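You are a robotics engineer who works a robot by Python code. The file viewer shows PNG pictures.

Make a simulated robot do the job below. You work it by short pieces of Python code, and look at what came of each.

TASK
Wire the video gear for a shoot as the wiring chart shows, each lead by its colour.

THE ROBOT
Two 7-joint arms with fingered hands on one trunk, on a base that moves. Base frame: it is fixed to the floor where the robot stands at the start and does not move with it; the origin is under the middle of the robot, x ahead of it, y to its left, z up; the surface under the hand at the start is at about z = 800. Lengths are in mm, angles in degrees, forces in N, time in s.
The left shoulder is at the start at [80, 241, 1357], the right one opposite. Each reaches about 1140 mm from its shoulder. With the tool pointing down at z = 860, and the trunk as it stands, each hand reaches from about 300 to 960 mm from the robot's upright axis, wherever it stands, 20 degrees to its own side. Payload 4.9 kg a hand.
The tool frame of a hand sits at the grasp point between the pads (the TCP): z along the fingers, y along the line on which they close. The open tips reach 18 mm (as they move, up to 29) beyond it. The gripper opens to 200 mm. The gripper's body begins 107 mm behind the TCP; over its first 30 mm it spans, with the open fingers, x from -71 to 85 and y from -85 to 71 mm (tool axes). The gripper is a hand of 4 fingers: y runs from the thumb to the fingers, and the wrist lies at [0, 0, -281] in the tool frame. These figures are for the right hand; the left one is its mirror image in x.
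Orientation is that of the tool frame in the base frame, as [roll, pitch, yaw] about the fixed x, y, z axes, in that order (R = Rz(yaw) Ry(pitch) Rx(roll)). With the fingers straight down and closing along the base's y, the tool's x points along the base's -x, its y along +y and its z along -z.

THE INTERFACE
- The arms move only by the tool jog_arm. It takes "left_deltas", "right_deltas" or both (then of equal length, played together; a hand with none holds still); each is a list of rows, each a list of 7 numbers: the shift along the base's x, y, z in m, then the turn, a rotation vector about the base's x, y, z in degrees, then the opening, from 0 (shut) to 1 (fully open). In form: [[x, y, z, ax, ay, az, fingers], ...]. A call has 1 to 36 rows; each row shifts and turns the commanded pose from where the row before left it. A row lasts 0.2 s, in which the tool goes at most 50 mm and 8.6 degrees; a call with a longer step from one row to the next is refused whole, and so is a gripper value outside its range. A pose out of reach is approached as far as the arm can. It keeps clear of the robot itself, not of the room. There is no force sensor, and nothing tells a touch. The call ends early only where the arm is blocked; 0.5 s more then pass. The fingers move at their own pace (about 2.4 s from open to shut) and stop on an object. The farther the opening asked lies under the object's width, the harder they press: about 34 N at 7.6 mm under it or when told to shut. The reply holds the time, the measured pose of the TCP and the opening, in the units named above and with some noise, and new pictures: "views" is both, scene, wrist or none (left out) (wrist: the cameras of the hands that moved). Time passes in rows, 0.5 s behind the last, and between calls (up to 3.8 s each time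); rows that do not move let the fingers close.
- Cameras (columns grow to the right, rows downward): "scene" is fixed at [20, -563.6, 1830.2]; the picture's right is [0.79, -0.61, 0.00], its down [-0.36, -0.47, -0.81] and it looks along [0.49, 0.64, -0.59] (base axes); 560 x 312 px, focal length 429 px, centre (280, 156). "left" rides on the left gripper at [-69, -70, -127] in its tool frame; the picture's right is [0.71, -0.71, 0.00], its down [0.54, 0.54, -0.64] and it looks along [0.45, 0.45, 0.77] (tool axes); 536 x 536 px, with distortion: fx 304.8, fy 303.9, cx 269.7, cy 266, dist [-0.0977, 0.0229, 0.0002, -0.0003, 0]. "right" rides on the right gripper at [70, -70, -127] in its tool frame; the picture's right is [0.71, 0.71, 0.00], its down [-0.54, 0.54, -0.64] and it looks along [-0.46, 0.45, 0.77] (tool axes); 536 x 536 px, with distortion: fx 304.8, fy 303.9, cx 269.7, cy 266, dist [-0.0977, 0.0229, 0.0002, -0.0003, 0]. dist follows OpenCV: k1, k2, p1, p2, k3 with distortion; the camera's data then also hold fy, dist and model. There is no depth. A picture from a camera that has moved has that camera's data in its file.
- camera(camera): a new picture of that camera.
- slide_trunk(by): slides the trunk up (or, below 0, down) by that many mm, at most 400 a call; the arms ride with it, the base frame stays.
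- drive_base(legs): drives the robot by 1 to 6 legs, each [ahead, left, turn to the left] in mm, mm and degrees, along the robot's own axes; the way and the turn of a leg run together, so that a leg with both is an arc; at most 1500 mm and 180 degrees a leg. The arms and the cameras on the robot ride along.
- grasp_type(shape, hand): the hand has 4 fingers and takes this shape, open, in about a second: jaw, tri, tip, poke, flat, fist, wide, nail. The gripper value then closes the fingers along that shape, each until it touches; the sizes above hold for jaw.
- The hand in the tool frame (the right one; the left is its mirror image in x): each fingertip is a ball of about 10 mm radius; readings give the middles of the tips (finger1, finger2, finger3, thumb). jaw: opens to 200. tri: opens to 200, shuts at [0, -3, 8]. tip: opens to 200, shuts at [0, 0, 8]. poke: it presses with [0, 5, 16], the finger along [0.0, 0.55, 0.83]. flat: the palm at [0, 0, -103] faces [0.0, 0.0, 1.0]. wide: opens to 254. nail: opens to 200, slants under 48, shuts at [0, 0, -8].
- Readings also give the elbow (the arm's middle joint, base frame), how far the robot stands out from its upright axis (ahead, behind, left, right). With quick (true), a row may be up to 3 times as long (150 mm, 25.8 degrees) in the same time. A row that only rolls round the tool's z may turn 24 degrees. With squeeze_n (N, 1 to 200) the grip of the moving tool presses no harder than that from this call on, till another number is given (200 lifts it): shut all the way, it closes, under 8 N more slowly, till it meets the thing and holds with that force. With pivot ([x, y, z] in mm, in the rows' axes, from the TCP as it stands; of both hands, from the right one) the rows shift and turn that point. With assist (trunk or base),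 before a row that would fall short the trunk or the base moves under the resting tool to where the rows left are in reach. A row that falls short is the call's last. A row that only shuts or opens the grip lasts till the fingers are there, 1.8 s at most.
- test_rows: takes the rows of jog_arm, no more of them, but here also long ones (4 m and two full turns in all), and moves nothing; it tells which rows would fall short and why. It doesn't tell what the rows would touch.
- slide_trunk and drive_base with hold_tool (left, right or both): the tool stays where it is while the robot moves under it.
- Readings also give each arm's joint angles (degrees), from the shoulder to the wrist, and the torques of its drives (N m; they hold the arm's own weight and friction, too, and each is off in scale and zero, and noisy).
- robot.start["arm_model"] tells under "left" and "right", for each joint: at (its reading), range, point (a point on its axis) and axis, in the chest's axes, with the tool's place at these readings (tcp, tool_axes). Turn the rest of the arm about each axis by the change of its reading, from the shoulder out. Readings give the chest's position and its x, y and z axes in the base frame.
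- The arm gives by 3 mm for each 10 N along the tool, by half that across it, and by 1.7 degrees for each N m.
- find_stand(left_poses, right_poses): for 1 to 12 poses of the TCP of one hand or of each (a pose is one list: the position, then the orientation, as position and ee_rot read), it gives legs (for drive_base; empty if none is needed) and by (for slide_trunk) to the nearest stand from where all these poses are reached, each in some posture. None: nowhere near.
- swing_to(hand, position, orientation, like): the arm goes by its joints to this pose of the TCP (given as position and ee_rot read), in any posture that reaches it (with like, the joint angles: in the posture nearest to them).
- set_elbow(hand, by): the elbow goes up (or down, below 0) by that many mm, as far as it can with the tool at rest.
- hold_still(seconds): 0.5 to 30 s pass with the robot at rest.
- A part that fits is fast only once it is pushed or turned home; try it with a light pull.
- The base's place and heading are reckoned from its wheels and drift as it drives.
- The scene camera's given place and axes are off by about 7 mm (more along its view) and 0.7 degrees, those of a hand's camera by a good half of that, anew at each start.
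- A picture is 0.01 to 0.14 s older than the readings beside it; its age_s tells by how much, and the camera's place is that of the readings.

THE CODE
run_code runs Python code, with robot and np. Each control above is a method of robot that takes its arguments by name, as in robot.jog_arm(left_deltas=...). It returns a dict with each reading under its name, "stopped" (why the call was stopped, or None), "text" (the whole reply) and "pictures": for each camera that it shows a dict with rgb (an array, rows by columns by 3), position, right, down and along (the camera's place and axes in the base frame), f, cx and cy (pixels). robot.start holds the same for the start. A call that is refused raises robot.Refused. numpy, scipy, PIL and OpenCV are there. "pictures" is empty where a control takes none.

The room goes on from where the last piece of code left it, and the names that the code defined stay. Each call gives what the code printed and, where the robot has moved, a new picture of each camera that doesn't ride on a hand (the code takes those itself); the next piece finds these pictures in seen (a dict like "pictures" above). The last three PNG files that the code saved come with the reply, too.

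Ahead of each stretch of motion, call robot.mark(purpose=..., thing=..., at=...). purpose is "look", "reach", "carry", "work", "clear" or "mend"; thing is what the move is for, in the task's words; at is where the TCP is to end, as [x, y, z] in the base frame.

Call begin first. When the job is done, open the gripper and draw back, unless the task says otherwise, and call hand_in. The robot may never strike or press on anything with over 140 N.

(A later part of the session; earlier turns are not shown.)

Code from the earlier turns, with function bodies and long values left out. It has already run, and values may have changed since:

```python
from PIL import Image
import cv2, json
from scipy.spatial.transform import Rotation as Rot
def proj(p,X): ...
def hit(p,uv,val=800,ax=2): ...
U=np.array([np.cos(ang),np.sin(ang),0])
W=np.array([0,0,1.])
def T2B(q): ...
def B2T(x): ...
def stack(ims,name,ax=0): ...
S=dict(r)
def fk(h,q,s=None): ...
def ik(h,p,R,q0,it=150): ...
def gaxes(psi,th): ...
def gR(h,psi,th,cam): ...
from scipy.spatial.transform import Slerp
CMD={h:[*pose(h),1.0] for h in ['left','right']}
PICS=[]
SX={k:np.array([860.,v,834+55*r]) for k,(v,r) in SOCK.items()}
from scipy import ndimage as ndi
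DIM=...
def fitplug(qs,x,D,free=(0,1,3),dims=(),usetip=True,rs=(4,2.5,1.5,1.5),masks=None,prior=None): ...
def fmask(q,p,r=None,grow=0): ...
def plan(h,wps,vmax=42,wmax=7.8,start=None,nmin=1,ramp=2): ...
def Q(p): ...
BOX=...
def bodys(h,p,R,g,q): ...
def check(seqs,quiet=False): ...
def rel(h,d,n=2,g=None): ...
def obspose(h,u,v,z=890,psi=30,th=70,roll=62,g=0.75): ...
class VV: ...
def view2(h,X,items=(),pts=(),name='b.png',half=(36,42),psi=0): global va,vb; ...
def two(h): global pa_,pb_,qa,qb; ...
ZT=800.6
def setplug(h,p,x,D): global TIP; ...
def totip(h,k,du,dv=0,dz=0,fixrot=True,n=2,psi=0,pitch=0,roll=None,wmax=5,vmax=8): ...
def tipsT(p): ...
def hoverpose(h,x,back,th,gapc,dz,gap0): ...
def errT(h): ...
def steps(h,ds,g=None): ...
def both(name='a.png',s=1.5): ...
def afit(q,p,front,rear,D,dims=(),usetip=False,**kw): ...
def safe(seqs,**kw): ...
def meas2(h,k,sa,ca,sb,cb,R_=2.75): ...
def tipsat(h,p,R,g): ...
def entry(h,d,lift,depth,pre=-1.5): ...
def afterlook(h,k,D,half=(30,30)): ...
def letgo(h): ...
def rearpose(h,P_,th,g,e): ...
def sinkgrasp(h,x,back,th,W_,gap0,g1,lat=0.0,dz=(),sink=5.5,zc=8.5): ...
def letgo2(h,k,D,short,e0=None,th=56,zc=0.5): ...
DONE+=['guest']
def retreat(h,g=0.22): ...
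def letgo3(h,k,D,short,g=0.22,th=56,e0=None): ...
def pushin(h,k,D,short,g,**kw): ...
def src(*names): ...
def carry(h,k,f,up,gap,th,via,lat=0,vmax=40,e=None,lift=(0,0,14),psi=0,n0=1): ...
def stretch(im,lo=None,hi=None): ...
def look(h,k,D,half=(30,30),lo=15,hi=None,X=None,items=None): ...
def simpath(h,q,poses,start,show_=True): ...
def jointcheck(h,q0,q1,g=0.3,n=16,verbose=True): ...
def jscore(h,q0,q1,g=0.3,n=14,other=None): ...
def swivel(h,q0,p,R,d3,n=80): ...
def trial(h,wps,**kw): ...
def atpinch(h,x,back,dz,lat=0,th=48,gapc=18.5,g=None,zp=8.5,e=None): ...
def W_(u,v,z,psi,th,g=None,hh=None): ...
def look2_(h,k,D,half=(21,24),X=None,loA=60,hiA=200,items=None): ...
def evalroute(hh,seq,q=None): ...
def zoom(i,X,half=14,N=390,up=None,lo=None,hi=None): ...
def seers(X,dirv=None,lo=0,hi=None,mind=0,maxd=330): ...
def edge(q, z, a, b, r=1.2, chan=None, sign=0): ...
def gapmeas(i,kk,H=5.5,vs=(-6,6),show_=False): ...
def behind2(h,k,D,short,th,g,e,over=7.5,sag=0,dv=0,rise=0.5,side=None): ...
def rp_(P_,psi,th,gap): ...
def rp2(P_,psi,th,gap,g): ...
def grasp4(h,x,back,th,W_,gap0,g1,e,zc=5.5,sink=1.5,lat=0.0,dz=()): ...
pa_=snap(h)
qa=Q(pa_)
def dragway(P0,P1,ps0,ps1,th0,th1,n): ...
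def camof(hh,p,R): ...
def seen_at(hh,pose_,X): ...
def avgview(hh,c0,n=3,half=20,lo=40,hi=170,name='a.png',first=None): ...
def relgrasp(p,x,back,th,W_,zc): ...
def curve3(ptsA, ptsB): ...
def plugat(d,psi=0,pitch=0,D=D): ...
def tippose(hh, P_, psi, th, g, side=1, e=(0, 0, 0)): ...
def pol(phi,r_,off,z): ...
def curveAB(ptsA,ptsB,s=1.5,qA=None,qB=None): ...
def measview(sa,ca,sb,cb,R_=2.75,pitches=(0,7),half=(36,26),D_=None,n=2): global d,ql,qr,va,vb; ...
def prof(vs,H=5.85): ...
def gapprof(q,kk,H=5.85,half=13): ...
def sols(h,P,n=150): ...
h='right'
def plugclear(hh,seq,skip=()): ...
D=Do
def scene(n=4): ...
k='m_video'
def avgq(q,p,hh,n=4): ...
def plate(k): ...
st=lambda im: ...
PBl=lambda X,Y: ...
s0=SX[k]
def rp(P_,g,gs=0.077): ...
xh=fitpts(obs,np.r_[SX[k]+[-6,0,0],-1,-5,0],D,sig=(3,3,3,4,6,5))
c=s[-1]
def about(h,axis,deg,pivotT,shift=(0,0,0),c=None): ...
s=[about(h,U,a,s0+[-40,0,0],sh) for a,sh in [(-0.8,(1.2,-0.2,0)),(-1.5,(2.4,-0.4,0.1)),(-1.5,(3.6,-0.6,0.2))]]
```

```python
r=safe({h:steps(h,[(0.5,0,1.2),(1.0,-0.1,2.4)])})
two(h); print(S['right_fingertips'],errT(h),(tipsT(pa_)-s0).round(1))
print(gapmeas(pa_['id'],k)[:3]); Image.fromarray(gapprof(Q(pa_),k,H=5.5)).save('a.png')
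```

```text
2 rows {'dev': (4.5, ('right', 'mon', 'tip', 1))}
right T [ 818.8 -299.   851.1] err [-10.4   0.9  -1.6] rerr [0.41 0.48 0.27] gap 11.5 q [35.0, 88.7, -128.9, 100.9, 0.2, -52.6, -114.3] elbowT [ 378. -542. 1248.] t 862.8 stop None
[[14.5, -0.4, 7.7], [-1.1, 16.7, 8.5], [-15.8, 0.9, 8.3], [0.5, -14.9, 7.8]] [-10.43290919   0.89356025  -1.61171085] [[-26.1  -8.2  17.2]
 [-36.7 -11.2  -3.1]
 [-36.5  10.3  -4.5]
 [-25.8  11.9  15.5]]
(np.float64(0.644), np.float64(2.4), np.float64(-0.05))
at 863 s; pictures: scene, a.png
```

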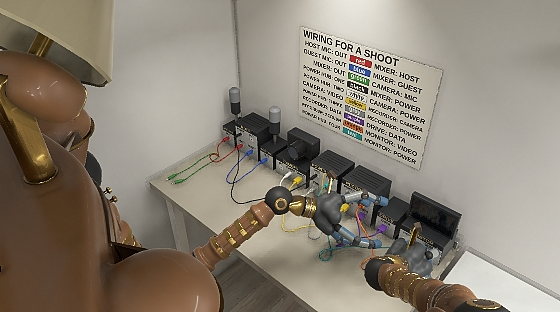

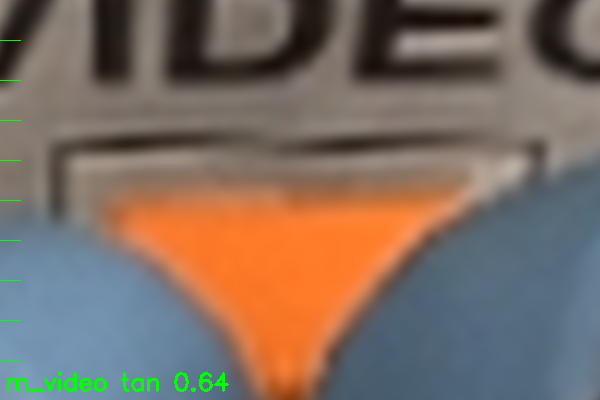

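```python
DONE.append('m_video'); DONE.append('m_power')
robot.mark(purpose='clear',thing='orange lead plug at monitor video',at=T2B(s0+[-64,-2,50]).round().tolist())
c=CMD[h]; R46=gR(h,0,46,'top'); sl=Slerp([0,1],Rot.from_matrix([c[1],R46]))
r=safe({h:steps(h,[(-5,0.7,-1),(-10.5,1.2,-1.5)])},squeeze_n=8)
c=CMD[h]
s=[(c[0]+T2B([-4,0,1]),c[1],0.13),(c[0]+T2B([-9,0,10]),sl(0.33).as_matrix(),0.18),(c[0]+T2B([-17,-1,24]),sl(0.67).as_matrix(),0.22),(T2B(s0+[-63,-1,49]),R46,0.25)]
r=safe({h:s},squeeze_n=8)
two(h); both('b.png')
ids=[i for i,p in enumerate(PICS) if p.get('cam')=='right' and i>640 and abs(B2T(p['position'])[1]+62)<10]
print([(i,(B2T(PICS[i]['position'])-SX['r_screen']).round().tolist()) for i in ids]); print((B2T(pa_['position'])-s0).round())
def gapprof2(q,kk,H=5.5):
    s0=SX[kk]; cam=B2T(q['position']); tana=(s0[0]-cam[0])/(cam[2]-s0[2]-H)
    uu=np.linspace(14,-36,800); vv_=np.linspace(16,-16,512)
    X=np.zeros((800,512,3)); X[...,0]=s0[0]+uu[:,None]; X[...,1]=s0[1]+vv_; X[...,2]=s0[2]+H
    uv=proj(q,T2B(X)); im=np.stack([ndi.map_coordinates(q['rgb'][...,c].astype(float),[uv[...,1],uv[...,0]],order=3) for c in range(3)],-1)
    im=np.clip(im/np.percentile(im,97)*240,0,255).astype(np.uint8).copy()
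    cv2.putText(im,f'{kk} tan {tana:.2f}',(5,790),0,0.8,(0,255,0),2); return im
Image.fromarray(np.hstack([gapprof2(qa,k),gapprof2(Q(PICS[ids[-1]]),'r_screen'),gapprof2(Q(PICS[158]),'r_camera')])).save('a.png')
print(gapmeas(pa_['id'],k)[:3],gapmeas(ids[-1],'r_screen')[:3])
```

```text
2 rows {}
right T [ 817.8 -298.9  850.9] err [-0.9 -0.1 -0.3] rerr [ 0.29  0.08 -0.05] gap 9.1 q [35.4, 88.3, -129.0, 101.7, -0.9, -53.7, -114.0] elbowT [ 376. -546. 1244.] t 863.6 stop None
4 rows {}
right T [ 793.3 -301.3  889.7] err [-0.4 -0.1  0.5] rerr [ 0.13 -0.42 -0.04] gap 49.2 q [35.6, 100.9, -127.7, 105.7, 26.2, -41.6, -121.0] elbowT [ 370. -543. 1342.] t 864.8 stop None
[(641, [-50.0, 1.0, 172.0]), (643, [-46.0, 1.0, 172.0]), (645, [-41.0, -0.0, 172.0]), (647, [-65.0, 1.0, 190.0]), (649, [-53.0, -1.0, 175.0]), (651, [-52.0, -2.0, 174.0]), (653, [-87.0, -3.0, 208.0])]
[-86.  -2. 207.]
(np.float64(0.421), np.float64(1.85), np.float64(0.25)) (np.float64(0.419), np.float64(1.85), np.float64(0.26))
at 865 s; pictures: scene, b.png, a.png
```

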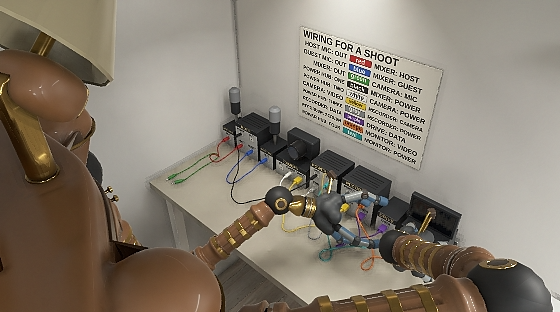

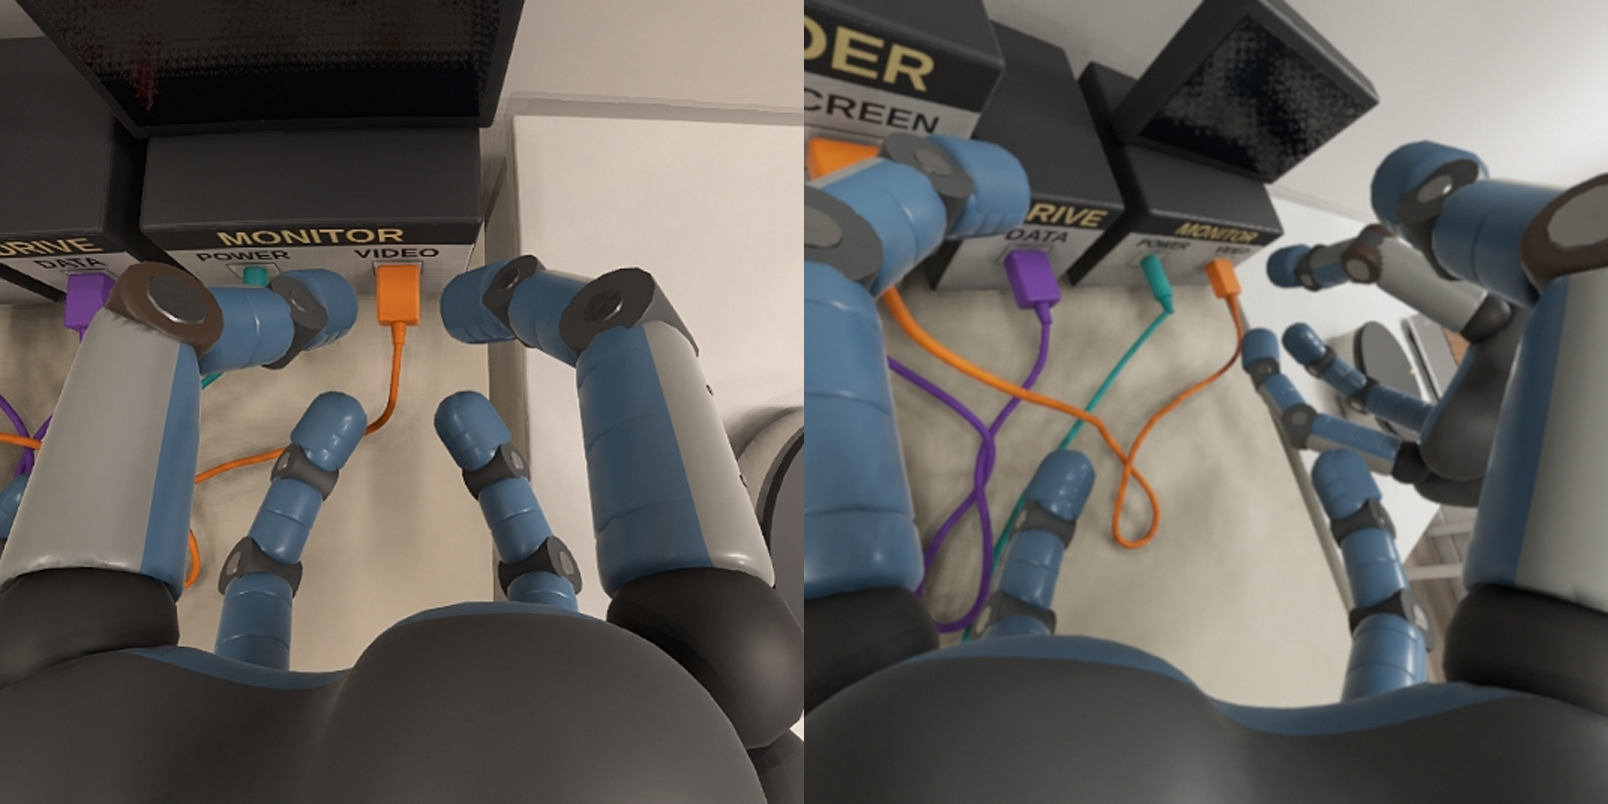

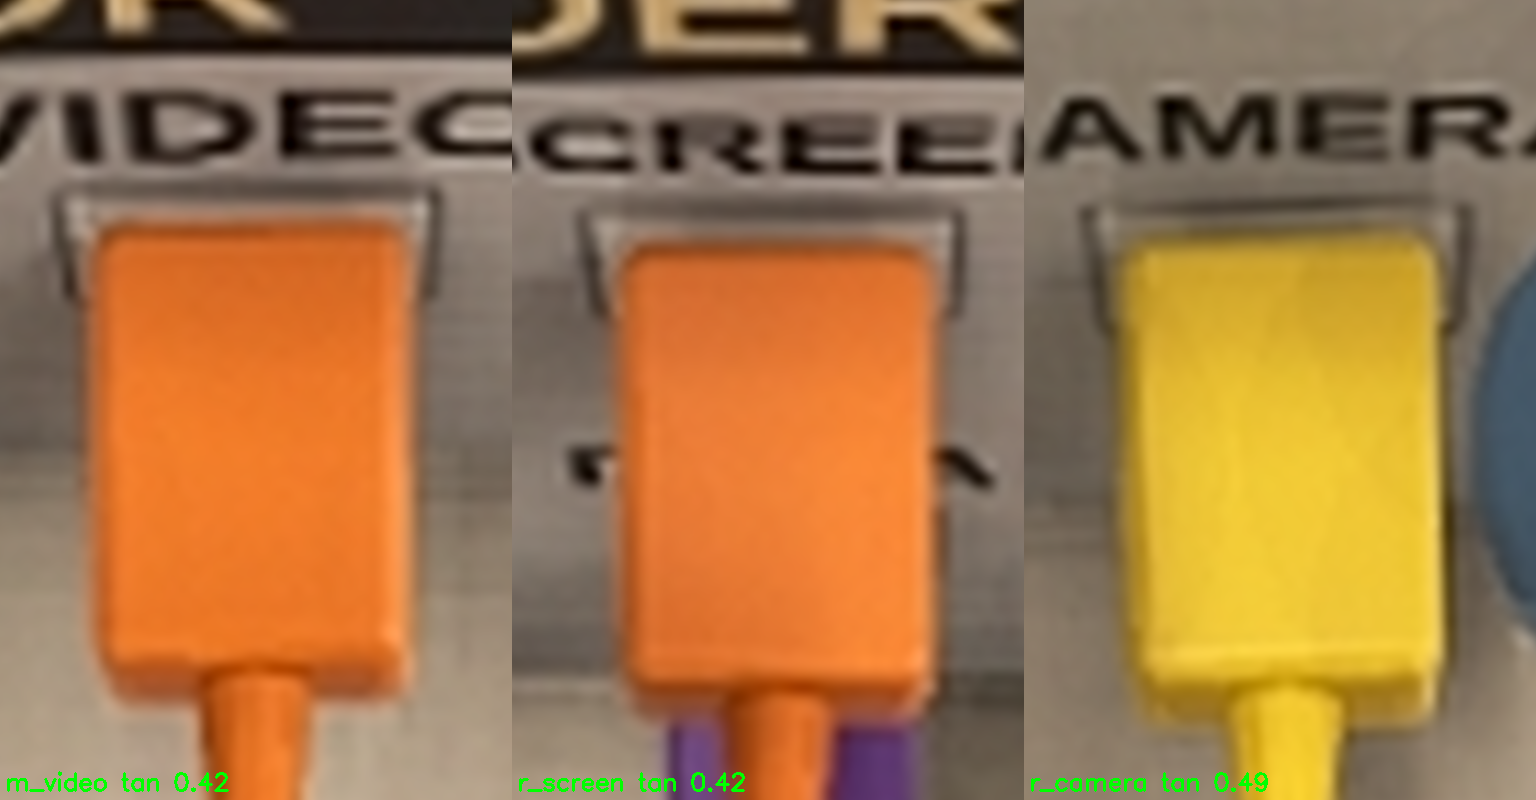

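```python
h='left'; k='mx_out'; D=DIM['mini']
q0=S['left_joint angles']; cl=CMD['left']
def routeA(v1,v2,th1=32,th2=14):
    P1=W_(715,v1,965,0,th1,0.2); sl=Slerp([0,1],Rot.from_matrix([cl[1],P1[1]]))
    return [(T2B([735,-90,975]),sl(0.1).as_matrix(),0.5),(T2B([715,150,985]),sl(0.6).as_matrix(),0.3),P1,W_(655,v2,960,-90,th2),W_(595,520,930,-152,40),W_(572,569,875,-195,42)]
qs=simpath(h,q0,routeA(320,440),cl)
```

```text
[ 755. -128.  938.] 0.0 [ -0.   9. -10. 113.  31. -56. 154.] [223. 197. 850.] wall 389
[732. -58. 976.] 0.0 [  3.   9.  -8. 123.  27. -73. 157.] [229. 204. 851.] wall 387
[725.  31. 980.] 0.0 [  8.  11.  -5. 128.  25. -88. 153.] [244. 215. 855.] wall 384
[717. 120. 984.] 0.0 [  13.   14.   -3.  130.   23. -101.  148.] [267. 228. 862.] wall 373
[715. 209. 978.] 0.0 [  18.   17.   -2.  130.   18. -110.  140.] [290. 246. 871.] wall 347
[715. 298. 968.] 0.0 [  23.   20.   -2.  127.   10. -114.  131.] [306. 265. 880.] wall 305
[706. 338. 964.] 0.0 [  51.   25.  -29.  124.   25. -115.  126.] [296. 355. 895.] wall 246
[694. 361. 963.] 0.0 [  65.   32.  -41.  120.   41. -115.  115.] [288. 422. 921.] wall 179
[683. 385. 962.] 0.0 [  73.   39.  -48.  114.   53. -114.  102.] [283. 477. 954.] wall 124
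[671. 408. 961.] 0.0 [  77.   46.  -54.  108.   63. -114.   88.] [282. 522. 994.] wall 79
[659. 432. 960.] 0.0 [  79.   54.  -61.  103.   70. -114.   72.] [ 284.  559. 1038.] wall 42
[645. 454. 955.] 0.0 [  80.   59.  -65.   96.   79. -114.   55.] [ 285.  581. 1073.] wall 20
[629. 475. 947.] 0.0 [  80.   66.  -72.   86.   89. -114.   36.] [ 293.  598. 1113.] wall 3
[613. 497. 939.] 0.0 [  79.   73.  -82.   77.   98. -115.   16.] [ 312.  607. 1160.] wall -6
[597. 518. 930.] 0.0 [  75.   80.  -94.   70.  105. -115.   -6.] [ 342.  604. 1206.] wall -3
[586. 538. 909.] 0.0 [  72.   83. -102.   69.  102. -115.  -23.] [ 363.  593. 1221.] wall 8
[577. 559. 886.] 0.0 [  70.   83. -106.   73.   94. -114.  -37.] [ 370.  589. 1222.] wall 12
end [  70.   84. -109.   76.   89. -112.  -44.]
at 865 s; pictures: none, as the robot has not moved
```

```python
def jointline(h,qa_,qb_,n=14,g=0.3):
    qa_,qb_=np.array(qa_,float),np.array(qb_,float); p0=fk(h,qa_)[0]; p1=fk(h,qb_)[0]
    o='left' if h=='right' else 'right'; b=bodys(o,CMD[o][0],CMD[o][1],CMD[o][2],np.array(S[o+'_joint angles']))
    for i in range(n+1):
        q=qa_+(qb_-qa_)*i/n; p,R,pts,_=fk(h,q); nm,X,r_=bodys(h,p,R,g,q); Tt=B2T(X)
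        t=np.clip((p-p0)@(p1-p0)/((p1-p0)@(p1-p0)),0,1); dl=np.linalg.norm(p-p0-t*(p1-p0))
        dv=min((np.linalg.norm(np.maximum(np.maximum(np.array([b_[0],b_[2],0])-Tt,Tt-np.array([b_[1],b_[3],b_[4]])),0),axis=1)-r_).min() for b_ in BOX.values())
        ar=(np.linalg.norm(X[:,None]-b[1][None],axis=2)-r_[:,None]-b[2][None]).min()
        print(B2T(p).round(),'off',round(dl),'wall',round((666-Tt[:,1]-r_).min()),'dev',round(dv),'arms',round(ar),'elbow',B2T(pts[3]).round(),'z',B2T(R[:,2]).round(2))
Pt=W_(600,480,960,-165,38); qt,e_=ik('left',Pt[0],Pt[1],[-2,71,98,73,-115,-88,-118]); print(qt.round(),e_)
jointline('left',q0,qt)
```

```text
[  -2.   84.   96.   77. -115. -107.  -99.] 0.0021563099101248834
[ 755. -137.  932.] off 0 wall 389 dev 59 arms 70 elbow [219. 196. 849.] z [ 0.65 -0.69 -0.31]
[840. -34. 946.] off 108 wall 390 dev 1 arms 168 elbow [261. 194. 861.] z [ 0.78 -0.5  -0.37]
[902.  80. 968.] off 198 wall 391 dev -11 arms 280 elbow [300. 192. 876.] z [ 0.87 -0.28 -0.41]
[938. 199. 992.] off 264 wall 384 dev -2 arms 382 elbow [337. 189. 895.] z [ 0.89 -0.04 -0.45]
[ 948.  314. 1011.] off 303 wall 279 dev -12 arms 436 elbow [372. 188. 917.] z [ 0.86  0.18 -0.49]
[ 934.  419. 1022.] off 316 wall 188 dev -1 arms 428 elbow [404. 186. 941.] z [ 0.76  0.36 -0.54]
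[ 901.  506. 1023.] off 305 wall 113 dev 6 arms 410 elbow [433. 184. 968.] z [ 0.62  0.49 -0.61]
[ 855.  570. 1014.] off 276 wall 51 dev 2 arms 396 elbow [460. 182. 997.] z [ 0.45  0.56 -0.7 ]
[804. 611. 997.] off 245 wall 12 dev 16 arms 384 elbow [ 483.  181. 1027.] z [ 0.27  0.56 -0.79]
[753. 627. 976.] off 213 wall -2 dev 60 arms 376 elbow [ 503.  179. 1059.] z [ 0.09  0.49 -0.87]
[706. 622. 957.] off 177 wall 1 dev 94 arms 371 elbow [ 521.  177. 1092.] z [-0.08  0.38 -0.92]
[667. 599. 943.] off 138 wall 5 dev 112 arms 368 elbow [ 535.  175. 1126.] z [-0.23  0.24 -0.94]
[636. 564. 937.] off 94 wall 25 dev 123 arms 370 elbow [ 547.  173. 1161.] z [-0.37  0.09 -0.93]
[614. 523. 943.] off 48 wall 59 dev 141 arms 374 elbow [ 555.  171. 1197.] z [-0.49 -0.05 -0.87]
[600. 480. 960.] off 0 wall 93 dev 135 arms 381 elbow [ 561.  168. 1233.] z [-0.59 -0.16 -0.79]
at 865 s; pictures: none, as the robot has not moved
```

```python
def routeB(ps1,th1,v1):
    P1=W_(700,v1,965,ps1,th1,0.2); sl=Slerp([0,1],Rot.from_matrix([cl[1],P1[1]]))
    return [(T2B([735,-90,975]),sl(0.1).as_matrix(),0.5),(T2B([712,100,985]),sl(0.6).as_matrix(),0.3),P1,W_(665,380,960,-35,6),W_(625,460,945,-120,16),W_(595,525,920,-165,36),W_(572,569,875,-195,42)]
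qs=simpath(h,q0,routeB(15,26,270),cl)
```

```text
[ 755. -128.  938.] 0.0 [ -0.   9. -10. 113.  31. -56. 155.] [223. 197. 850.] wall 389
[731. -57. 977.] 0.0 [  2.  10.  -8. 124.  24. -76. 161.] [234. 201. 852.] wall 388
[720.  32. 981.] 0.0 [  5.  14.  -7. 129.  17. -95. 162.] [264. 207. 861.] wall 386
[711. 121. 983.] 0.0 [   9.   18.   -6.  130.   11. -110.  159.] [298. 217. 874.] wall 383
[704. 210. 972.] 9.0 [  50.   27.  -47.  128.   18. -114.  169.] [314. 347. 901.] wall 254
[696. 282. 964.] 16.7 [  65.   37.  -61.  125.   28. -114.  169.] [311. 440. 943.] wall 161
[684. 319. 963.] 0.0 [  70.   46.  -64.  121.   45. -115.  159.] [314. 496. 989.] wall 105
[673. 356. 961.] 0.0 [  74.   51.  -65.  116.   56. -115.  142.] [ 309.  529. 1019.] wall 72
[662. 386. 959.] 0.0 [  76.   55.  -66.  111.   63. -114.  124.] [ 302.  553. 1044.] wall 48
[654. 403. 956.] 0.0 [  79.   56.  -67.  109.   68. -112.  104.] [ 287.  567. 1052.] wall 34
[645. 420. 953.] 0.0 [  81.   58.  -68.  106.   73. -112.   84.] [ 277.  577. 1061.] wall 24
[637. 436. 949.] 0.0 [  82.   60.  -69.  103.   76. -112.   64.] [ 273.  586. 1073.] wall 15
[628. 453. 946.] 0.0 [  83.   62.  -71.   99.   79. -113.   45.] [ 273.  593. 1085.] wall 8
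[618. 474. 940.] 0.0 [  82.   66.  -74.   92.   84. -114.   25.] [ 285.  601. 1111.] wall 0
[607. 498. 930.] 0.0 [  79.   73.  -83.   83.   92. -115.    6.] [ 309.  609. 1159.] wall -8
[596. 522. 921.] 0.0 [  75.   80.  -94.   75.   98. -114.  -14.] [ 341.  604. 1204.] wall -3
[583. 547. 897.] 0.0 [  72.   82. -102.   74.   94. -114.  -31.] [ 361.  594. 1216.] wall 7
[572. 569. 875.] 0.2 [  71.   82. -107.   76.   88. -114.  -44.] [ 366.  590. 1215.] wall 11
end [  71.   82. -107.   76.   88. -114.  -44.]
at 865 s; pictures: none, as the robot has not moved
```

```python
def simq(h,q,poses,start):
    q=np.array(q,float); out=[];wall=999;em=0
    for p,R,g in plan(h,poses,start=start,vmax=30,wmax=6):
        q,e=ik(h,p,R,q); nm,X,r_=bodys(h,p,R,g,q); out.append(q.copy()); wall=min(wall,(666-B2T(X)[:,1]-r_).min()); em=max(em,e)
    out=np.array(out); return out,round(wall),round(em,1)
def routeC(v1,ps1,th1,ps2,th2):
    P1=W_(722,v1,978,ps1,th1,0.2); sl=Slerp([0,1],Rot.from_matrix([cl[1],P1[1]]))
    return [(T2B([735,-90,975]),sl(0.05).as_matrix(),0.5),(T2B([722,130,985]),sl(0.45).as_matrix(),0.3),P1,W_(690,v1+40,965,ps2,th2),W_(655,450,955,-70,10),W_(600,520,925,-155,33),W_(572,569,875,-195,42)]
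for a in [(330,20,50,10,22),(330,30,45,20,20),(360,25,45,5,20),(300,25,48,15,22),(360,35,40,10,15),(380,15,42,0,20)]:
    out,wall,em=simq(h,q0,routeC(*a),cl); print(a,len(out),'wall',wall,'err',em,out[-1].round(),'maxstep',np.abs(np.diff(out,axis=0)).max().round())
```

```text
(330, 20, 50, 10, 22) 58 wall 30 err 0.3 [  -2.   63.   80.   76. -103. -101. -126.] maxstep 54.0
(330, 30, 45, 20, 20) 59 wall 30 err 0.3 [  -2.   63.   80.   76. -103. -101. -126.] maxstep 43.0
(360, 25, 45, 5, 20) 58 wall 30 err 0.3 [  -2.   63.   80.   76. -103. -101. -126.] maxstep 54.0
(300, 25, 48, 15, 22) 58 wall 30 err 0.3 [  -2.   63.   80.   76. -103. -101. -126.] maxstep 53.0
(360, 35, 40, 10, 15) 60 wall 30 err 0.3 [  -2.   63.   80.   76. -103. -101. -126.] maxstep 29.0
(380, 15, 42, 0, 20) 57 wall -7 err 0.2 [  71.   82. -106.   76.   87. -114.  -44.] maxstep 53.0
at 865 s; pictures: none, as the robot has not moved
```

```python
def routeD(v1,ps1,th1,ps2,th2,ps3,th3):
    P1=W_(725,v1,980,ps1,th1,0.2); sl=Slerp([0,1],Rot.from_matrix([cl[1],P1[1]]))
    return [(T2B([735,-90,975]),sl(0.03).as_matrix(),0.5),(T2B([722,130,988]),sl(0.42).as_matrix(),0.3),P1,W_(690,v1+50,965,ps2,th2),W_(650,470,950,ps3,th3),W_(600,530,920,-160,33),W_(572,569,875,-195,42)]
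for a in [(350,35,42,15,18,-70,8),(350,40,42,20,22,-70,8),(370,42,40,10,22,-80,8),(380,40,38,0,18,-85,10)]:
    out,wall,em=simq(h,q0,routeD(*a),cl); print(a,len(out),'wall',wall,'err',em,out[-1].round(),'maxstep',np.abs(np.diff(out,axis=0)).max().round(),'q7max',out[:,6].max().round())
qs=simpath(h,q0,routeD(370,42,40,10,22,-80,8),cl)
```

```text
(350, 35, 42, 15, 18, -70, 8) 59 wall 29 err 0.3 [  -2.   62.   78.   76. -101. -103. -126.] maxstep 33.0 q7max 161.0
(350, 40, 42, 20, 22, -70, 8) 60 wall 29 err 0.3 [  -2.   62.   78.   76. -101. -103. -126.] maxstep 26.0 q7max 163.0
(370, 42, 40, 10, 22, -80, 8) 60 wall 32 err 0.3 [  -2.   61.   78.   76. -101. -103. -126.] maxstep 21.0 q7max 164.0
(380, 40, 38, 0, 18, -85, 10) 60 wall 31 err 0.3 [  -2.   61.   78.   76. -101. -103. -126.] maxstep 19.0 q7max 163.0
[ 755. -128.  938.] 0.2 [ -0.   8. -10. 113.  32. -55. 154.] [220. 198. 849.] wall 389
[733. -57. 977.] 0.0 [  3.   7.  -8. 124.  27. -68. 159.] [211. 206. 847.] wall 387
[728.  32. 982.] 0.0 [  6.   7.  -5. 130.  20. -80. 163.] [215. 212. 847.] wall 385
[723. 122. 987.] 0.0 [  9.   9.  -3. 134.  13. -91. 164.] [232. 218. 851.] wall 383
[723. 212. 985.] 0.0 [  11.   14.   -2.  133.    0. -102.  163.] [263. 223. 861.] wall 378
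[724. 301. 982.] 0.0 [  13.   18.   -3.  129.  -14. -108.  161.] [295. 232. 873.] wall 302
[721. 376. 978.] 0.0 [  17.   21.   -2.  124.  -21. -111.  155.] [318. 247. 884.] wall 237
[704. 400. 971.] 0.0 [  -7.   29.   38.  123.  -20. -115.  122.] [358. 176. 909.] wall 204
[688. 422. 964.] 0.0 [ -19.   49.   67.  119.  -37. -114.   80.] [ 443.   87. 1006.] wall 182
[681. 432. 961.] 0.0 [ -18.   57.   73.  117.  -44. -114.   54.] [ 475.   82. 1052.] wall 165
[673. 442. 958.] 0.0 [ -15.   63.   77.  113.  -51. -114.   31.] [ 500.   89. 1090.] wall 142
[665. 452. 956.] 0.0 [ -13.   67.   79.  110.  -58. -113.   11.] [ 516.  102. 1116.] wall 125
[657. 462. 953.] 0.0 [ -10.   67.   77.  106.  -62. -115.   -7.] [ 521.  118. 1117.] wall 115
[648. 472. 949.] 0.0 [  -8.   68.   77.  102.  -67. -115.  -25.] [ 527.  130. 1125.] wall 104
[638. 485. 943.] 0.0 [  -4.   72.   81.   96.  -75. -114.  -43.] [ 541.  157. 1151.] wall 70
[627. 498. 936.] 0.0 [  -1.   74.   83.   89.  -83. -114.  -60.] [ 549.  182. 1165.] wall 46
[616. 511. 930.] 0.0 [   2.   74.   83.   82.  -89. -115.  -75.] [ 550.  203. 1164.] wall 34
[605. 524. 923.] 0.0 [   3.   72.   82.   77.  -94. -115.  -90.] [ 548.  215. 1156.] wall 32
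[593. 540. 909.] 0.0 [   3.   69.   80.   74.  -98. -112. -105.] [ 540.  213. 1133.] wall 49
[579. 559. 886.] 0.0 [   0.   64.   78.   74. -100. -106. -119.] [ 525.  194. 1098.] wall 47
end [  -2.   61.   78.   76. -101. -103. -126.]
at 865 s; pictures: none, as the robot has not moved
```

```python
rt=routeD(375,41,39,5,20,-85,9)
s1=plan(h,rt[:4],vmax=42,wmax=7.8)
check({h:s1}); print(plugclear(h,s1)); print(np.array(evalroute(h,s1)[3]).round()[-5:])
robot.mark(purpose='reach',thing='green lead plug',at=rt[-1][0].round().tolist())
r=safe({h:s1},squeeze_n=20)
```

```text
check 19 rows ikerr 0.1 {'wall': (179.1, ('left', 'pip', 18)), 'back': (183.8, ('left', 'tip', 0)), 'table': (69.9, ('left', 'dip', 0)), 'dev': (44.3, ('left', 'rec', 'tip', 0)), 'arms': (69.1, ('tip', 'prox', 0))} {'left': [-19.0, 52.0, 69.0, 118.0, -41.0, -113.0, 76.0]}
(np.float64(38.2), 'tip', 'r_screen', 0)
[[  21.   23.   -0.  124.  -12. -115.  145.]
 [  -6.   28.   36.  123.  -20. -115.  122.]
 [ -17.   39.   56.  121.  -29. -114.  101.]
 [ -19.   49.   66.  119.  -37. -113.   84.]
 [ -19.   52.   69.  118.  -41. -113.   76.]]
19 rows {}
left T [688.9 425.7 964.2] err [-1.1  0.7 -0.8] rerr [ 0.04 -0.12  0.1 ] gap 39.9 q [-17.9, 50.1, 67.0, 119.0, -38.4, -115.6, 77.8] elbowT [ 449.   92. 1009.] t 869.5 stop None
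at 870 s; pictures: scene
```

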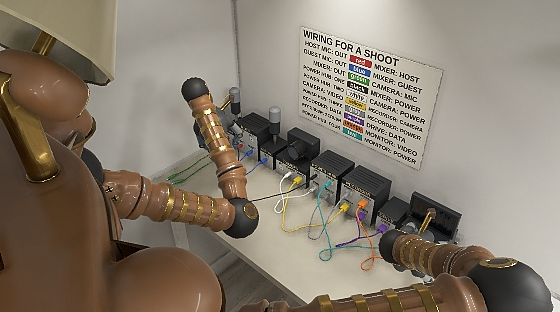

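```python
x0=np.array([555,574,ZT+5.85,160,0,0.])
P=hoverpose(h,x0,23,42,11.7,42,24); print(B2T(P[0]).round(),P[2])
s2=plan(h,[rt[4],W_(602,528,920,-160,33),P],vmax=42,wmax=7.8)
check({h:s2}); print(np.array(evalroute(h,s2)[3]).round()[::3])
r=safe({h:s2})
two(h); Image.fromarray(cv2.resize(pa_['rgb'],None,fx=2,fy=2,interpolation=cv2.INTER_CUBIC)).save('a.png')
```

```text
[571. 568. 868.] 0.2111269837220809
check 28 rows ikerr 0.1 {'wall': (34.0, ('left', 'wrist', 19)), 'back': (189.6, ('left', 'wrist', 24)), 'table': (36.4, ('left', 'tip', 27)), 'dev': (93.9, ('left', 'mic1', 'wrist', 25)), 'arms': (291.2, ('elbow', 'wrist', 3))} {'left': [-5.0, 60.0, 78.0, 79.0, -100.0, -100.0, -130.0]}
[[ -18.   52.   68.  118.  -40. -115.   72.]
 [ -15.   60.   75.  114.  -48. -115.   41.]
 [ -12.   66.   78.  110.  -57. -115.   13.]
 [ -10.   68.   79.  105.  -64. -114.  -12.]
 [  -7.   70.   79.  100.  -71. -114.  -35.]
 [  -2.   74.   83.   91.  -81. -114.  -57.]
 [   2.   74.   83.   82.  -89. -115.  -77.]
 [   3.   71.   82.   76.  -95. -114.  -97.]
 [   0.   66.   79.   75.  -99. -108. -115.]
 [  -5.   60.   78.   79. -100. -100. -130.]]
28 rows {}
left T [570.7 569.3 867.4] err [ 0.1  0.9 -0.3] rerr [0.05 0.11 0.36] gap 41.9 q [-5.6, 73.4, 96.1, 79.7, -116.5, -86.1, -126.2] elbowT [ 542.  152. 1153.] t 875.6 stop None
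at 876 s; pictures: scene, a.png
```

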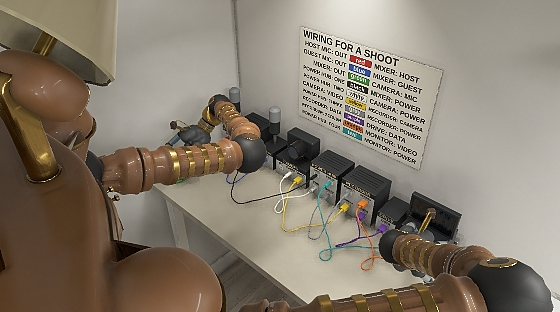

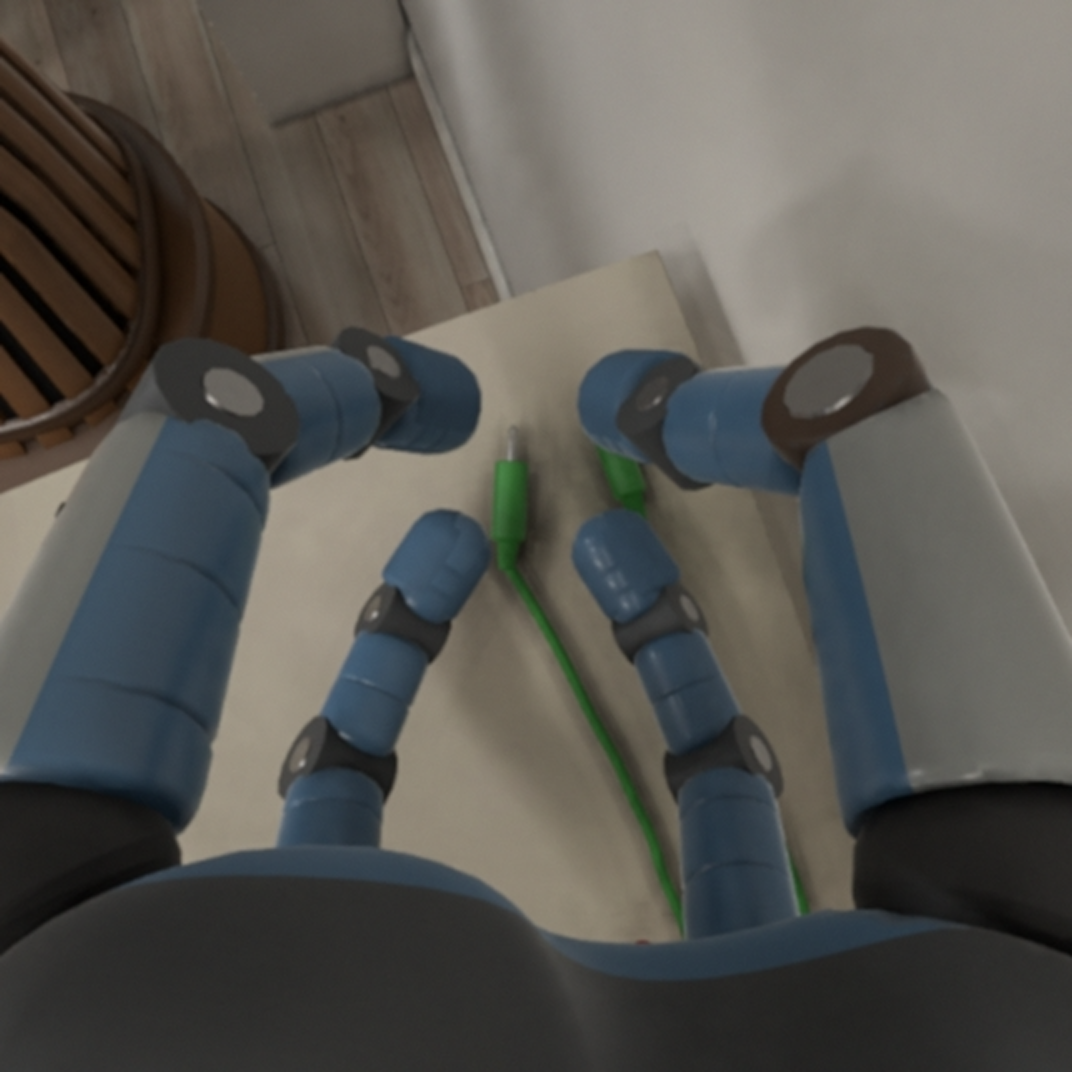

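```python
qa2=avgq(qa,pa_,'left',2)
x,D2=afit(qa2,pa_,np.array([512,462])/2,np.array([508,543])/2,D,usetip=False)
va=VV(qa2,T2B(x[:3])-gaxes(x[3],0)[0]*10,36,up=gaxes(x[3],0)[0])
stack([va.img(),va.img([(x,D)])],'a.png',1)
for px in [(612,452),(630,497)]: print(B2T(hit(qa,np.array(px)/2,ZT+5.85)).round(1))
print(B2T(hit(qa,np.array([658,250])/2,ZT)).round(1),B2T(hit(qa,np.array([800,620])/2,ZT)).round(1))
```

```text
[549.9 568.9 806.4 158.1   0.    0. ] {} 0.15
[558.6 604.2 806.4]
[575.9 604.6 806.4]
[491.1 648.8 800.6] [639.7 649.5 800.6]
at 876 s; pictures: a.png
```

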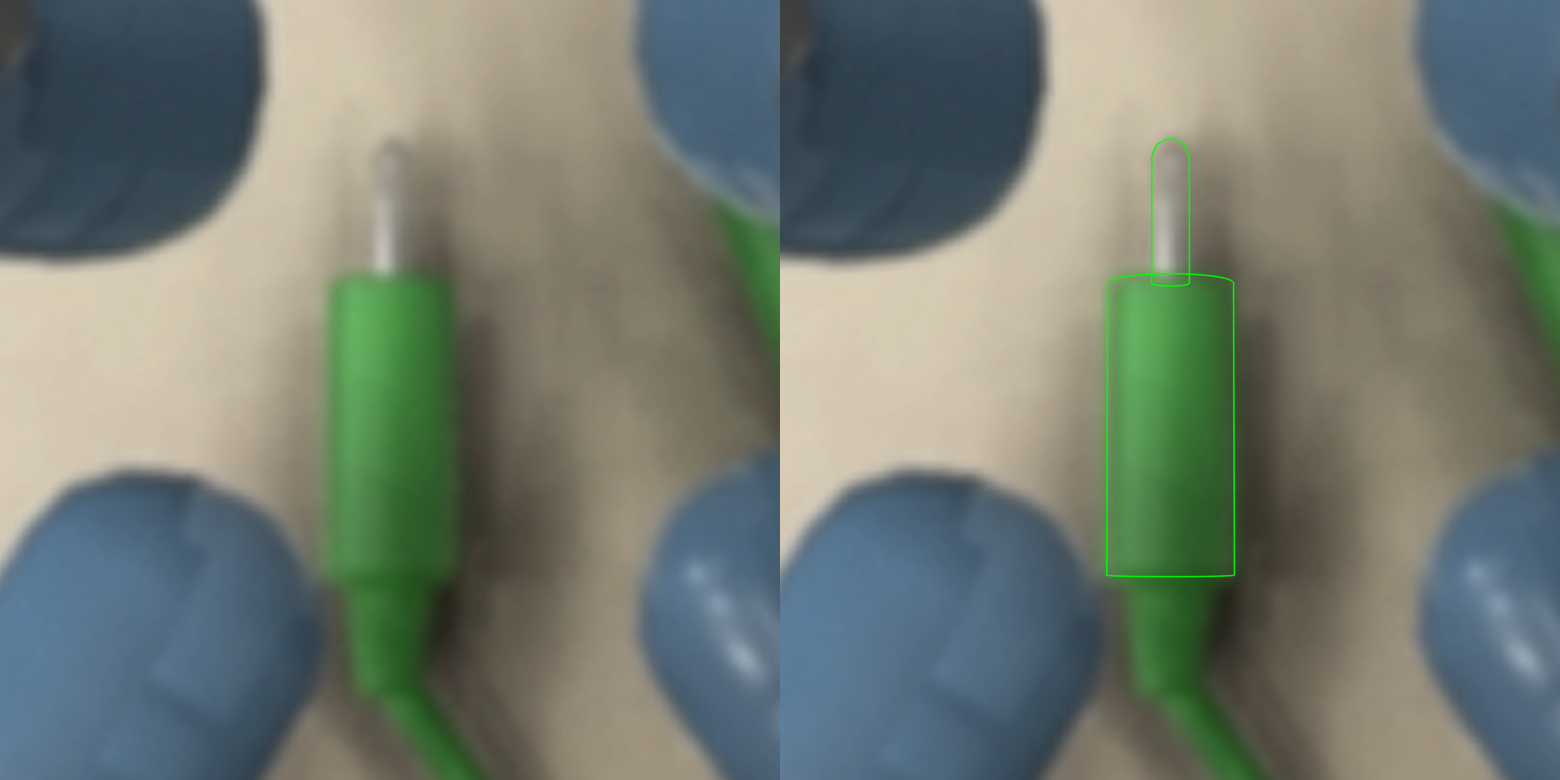

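```python
e=np.array([0.0,0.6,0.3])
s=grasp4(h,x,23,42,11.7,17,0.035,e=e,dz=(30,16,6))[:3]
r=safe({h:s},squeeze_n=20)
two(h); qa2=avgq(qa,pa_,'left',1)
x2,_,ee=fitplug([qa2],x,D,free=(0,1,3),usetip=False,masks=[fmask(qa2,pa_)]); print(x2.round(1),ee)
dd=relgrasp(pa_,x2,23,42,11.7,5.5); print(tipsT(pa_).round(1),errT(h),S['left_fingertips'])
va=VV(qa2,T2B(x[:3])-gaxes(x[3],0)[0]*12,32,up=gaxes(x[3],0)[0])
stack([va.img(),va.img([(x2,D)])],'a.png',1)
```

```text
3 rows {'table': (-0.6, ('left', 'tip', 2))}
left T [564.1 561.1 828.7] err [-1.1 -1.1  0.3] rerr [-0.05  0.28  0.46] gap 32.5 q [-7.0, 71.2, 98.5, 79.7, -114.9, -83.3, -125.6] elbowT [ 535.  142. 1135.] t 877.4 stop None
[550.4 569.  806.4 155.2   0.    0. ] 0.43942228349258966
needed shift T [ 1.3  1.  -6. ] fwd -0.7 left -1.5
[[539.9 550.5 835.3]
 [565.6 541.8 811.3]
 [578.5 574.6 810.5]
 [553.8 585.1 835.1]] [-1.12107333 -1.08814973  0.34912129] [[-26.1, 0.3, 7.7], [0.4, 25.0, 7.3], [25.7, 0.4, 7.8], [0.4, -25.8, 7.6]]
at 877 s; pictures: scene, a.png
```

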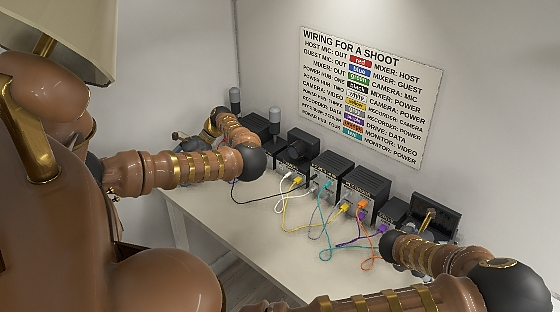

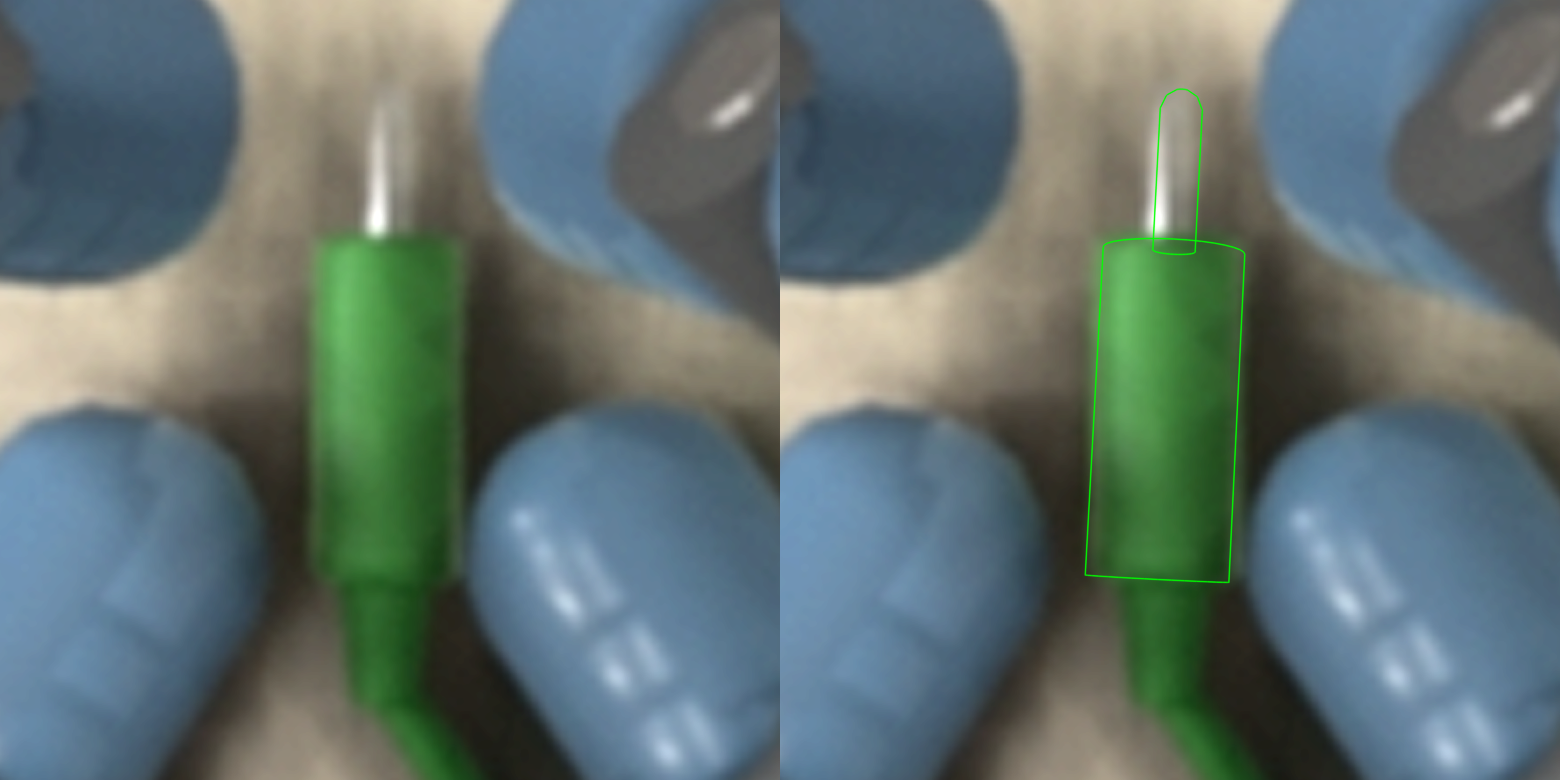

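```python
x2=x.copy(); x2[:3]=[550.2,568.8,806.4]; x2[3]=157.8
dd=relgrasp(pa_,x2,23,42,11.7,5.5)
dxy=dd*[1,1,0]; dz=dd*[0,0,1]
s=steps(h,[dxy*0.9+dz*0.55,dxy+dz*0.9])+steps(h,[dd+[0,0,-a] for a in (0.5,1.1,1.2,1.3)],g=0.035)
r=safe({h:s},squeeze_n=20)
two(h); print(tipsT(pa_).round(1),errT(h),S['left_fingertips'])
va=VV(qa,T2B(x[:3])-gaxes(x[3],0)[0]*12,32,up=gaxes(x[3],0)[0])
Image.fromarray(va.img([(x2,D)])).save('a.png')
```

```text
needed shift T [ 1.4  1.5 -6. ] fwd -0.8 left -1.9
6 rows {'table': (-6.0, ('left', 'tip', 1))}
left T [565.8 563.3 821. ] err [-0.8 -0.3 -0. ] rerr [-0.18  0.31  0.51] gap 19.7 q [-6.4, 70.6, 98.6, 78.4, -114.6, -83.3, -125.0] elbowT [ 536.  146. 1128.] t 878.9 stop None
[[558.1 560.1 824.3]
 [562.4 551.5 812.9]
 [572.9 572.7 812.8]
 [561.2 573.3 823.6]] [-0.82934251 -0.3167619  -0.00175743] [[-8.8, -0.6, 1.6], [-4.2, 13.1, 5.3], [13.6, -2.5, 3.9], [0.0, -10.8, 3.4]]
at 879 s; pictures: scene, a.png
```

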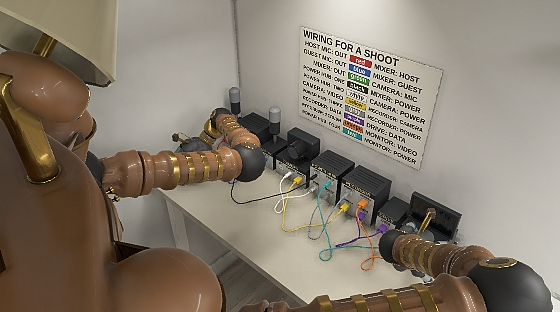

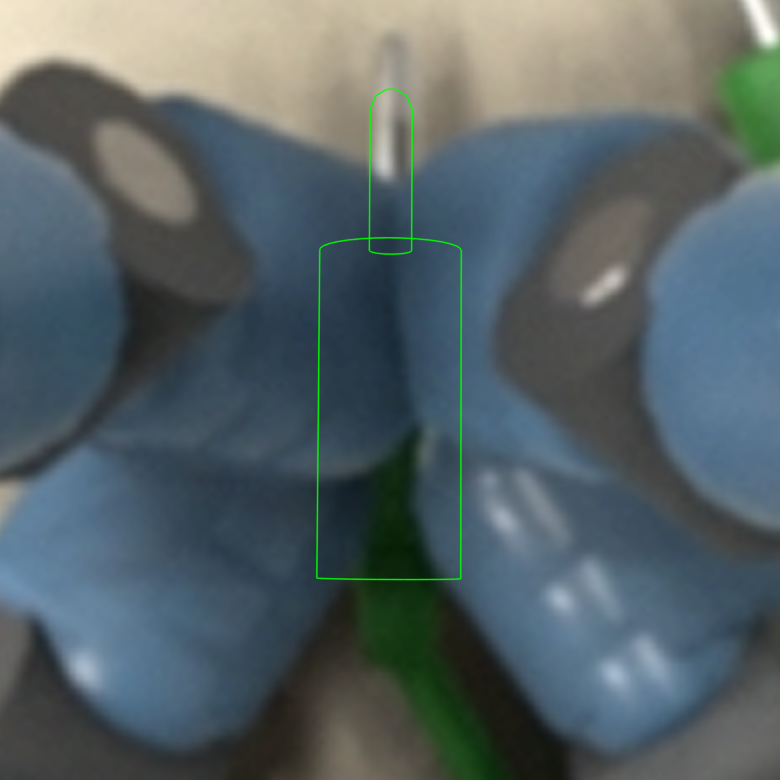

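```python
q0=S['left_joint angles']
st0=rel(h,(0,0,14),n=1)
rtb=[W_(580,540,885,-185,42),W_(610,430,925,-120,40),W_(660,385,935,-65,40),W_(735,430,935,0,42)]
qs=simpath(h,q0,rtb,st0[-1])
```

```text
[569. 559. 844.] 0.0 [  -6.   72.   98.   78. -116.  -86. -123.] [ 540.  150. 1141.] wall 55
[582. 533. 887.] 0.0 [  -1.   77.   97.   73. -117.  -98. -109.] [ 555.  184. 1176.] wall 77
[590. 503. 898.] 0.0 [   2.   79.   98.   71. -113. -106.  -95.] [ 560.  207. 1194.] wall 62
[598. 473. 909.] 0.0 [   4.   82.  100.   73. -108. -112.  -81.] [ 564.  217. 1213.] wall 42
[606. 443. 920.] 0.0 [   3.   85.  103.   80. -102. -114.  -68.] [ 566.  212. 1232.] wall 32
[619. 422. 927.] 0.0 [   3.   87.  105.   86.  -95. -114.  -55.] [ 568.  207. 1251.] wall 26
[635. 407. 930.] 0.0 [   2.   90.  108.   93.  -87. -112.  -42.] [ 569.  199. 1271.] wall 30
[652. 393. 933.] 0.0 [  -1.   93.  110.  102.  -79. -108.  -30.] [ 567.  179. 1293.] wall 52
[670. 391. 935.] 0.0 [  -3.   96.  113.  109.  -70. -102.  -19.] [ 564.  162. 1315.] wall 76
[690. 403. 935.] 0.0 [ -5.  99. 115. 115. -61. -95.  -8.] [ 560.  147. 1335.] wall 101
[711. 416. 935.] 0.0 [ -8. 102. 118. 119. -52. -85.   4.] [ 552.  122. 1354.] wall 137
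[732. 428. 935.] 0.0 [-12. 104. 120. 121. -43. -71.  16.] [ 540.   91. 1371.] wall 175
end [-13. 104. 121. 121. -41. -69.  18.]
at 879 s; pictures: none, as the robot has not moved
```

```python
pf=T2B(SX[k]+[-47,0,11.5]-np.array([-1.5,0.6,0])); Rf=gR(h,0,42,'top')
rtb=[W_(580,540,885,-185,42),W_(608,418,925,-120,40),W_(660,378,935,-65,40),W_(745,440,932,0,42),(pf-U*12+W*3,Rf,None)]
sl_=st0+plan(h,rtb,start=st0[-1],vmax=40)+[(pf-U*4+W*.5,Rf,0.035),(pf,Rf,0.035)]
cr=CMD['right']; Po=obspose('right',772,298,942,g=0.72); slr=Slerp([0,1],Rot.from_matrix([cr[1],Po[1]]))
sr=plan('right',[(T2B([745,-270,965]),slr(0.1).as_matrix(),0.4),(T2B([725,100,985]),slr(0.8).as_matrix(),0.72),Po],vmax=36)
sr=[cr]*(len(sl_)-len(sr))+sr
print(len(sl_),len(sr)); b=check({'left':sl_,'right':sr}); print(plugclear('left',sl_),plugclear('right',sr[-20:]),seen_at('right',Po,SX[k]))
print(np.array(evalroute('right',sr)[3]).round()[-20::3])
```

```text
32 32
check 32 rows ikerr 0.3 {'wall': (36.6, ('left', 'wrist', 13)), 'back': (163.7, ('left', 'tip', 31)), 'table': (12.1, ('left', 'tip', 0)), 'dev': (22.7, ('left', 'mixer', 'tip', 31)), 'arms': (36.6, ('base', 'dip', 31))} {'left': [-8.0, 100.0, 122.0, 107.0, -43.0, -63.0, 24.0], 'right': [-7.0, 68.0, -96.0, 83.0, -2.0, -52.0, -78.0]}
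(np.float64(32.1), 'dip', 'mx_power', 31) (np.float64(39.1), 'tip', 'one', 16) (array([ 726.,  171., 1029.]), array([220., 228.]), 349)
[[  36.  102. -127.  107.   28.  -41. -121.]
 [  40.  106. -120.  118.   29.  -45. -115.]
 [  35.   98. -115.  119.   26.  -50. -107.]
 [  28.   89. -110.  117.   19.  -55.  -99.]
 [  20.   80. -105.  114.   11.  -59.  -91.]
 [   9.   73. -101.  102.    5.  -58.  -86.]
 [  -4.   68.  -97.   86.   -1.  -53.  -80.]]
at 879 s; pictures: none, as the robot has not moved
```

```python
robot.mark(purpose='carry',thing='green lead plug to mixer out',at=pf.round().tolist())
r=safe({'left':sl_,'right':sr})
two(h); both(); print(S['left_fingertips'])
view2(h,T2B(SX[k]+[-18,0,0]),half=(30,30))
```

```text
32 rows {}
left T [807.9 464.6 905.1] err [-1.   0.5 -1.6] rerr [-0.09 -0.06  0.06] gap 19.3 q [-7.2, 101.7, 123.6, 107.8, -42.6, -62.6, 21.6] elbowT [ 552.  127. 1356.] t 887.0 stop None
right T [772.2 297.6 940.8] err [ 0.2 -0.4 -1.2] rerr [ 0.25  0.07 -0.14] gap 141.7 q [-6.3, 67.3, -95.8, 84.0, -3.3, -52.9, -78.2] elbowT [ 452. -235. 1110.] t 887.0 stop None
[[-8.8, -0.6, 1.6], [-4.2, 13.1, 5.3], [11.8, -3.6, 4.8], [0.0, -10.8, 3.4]]
at 887 s; pictures: scene, a.png, b.png
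```

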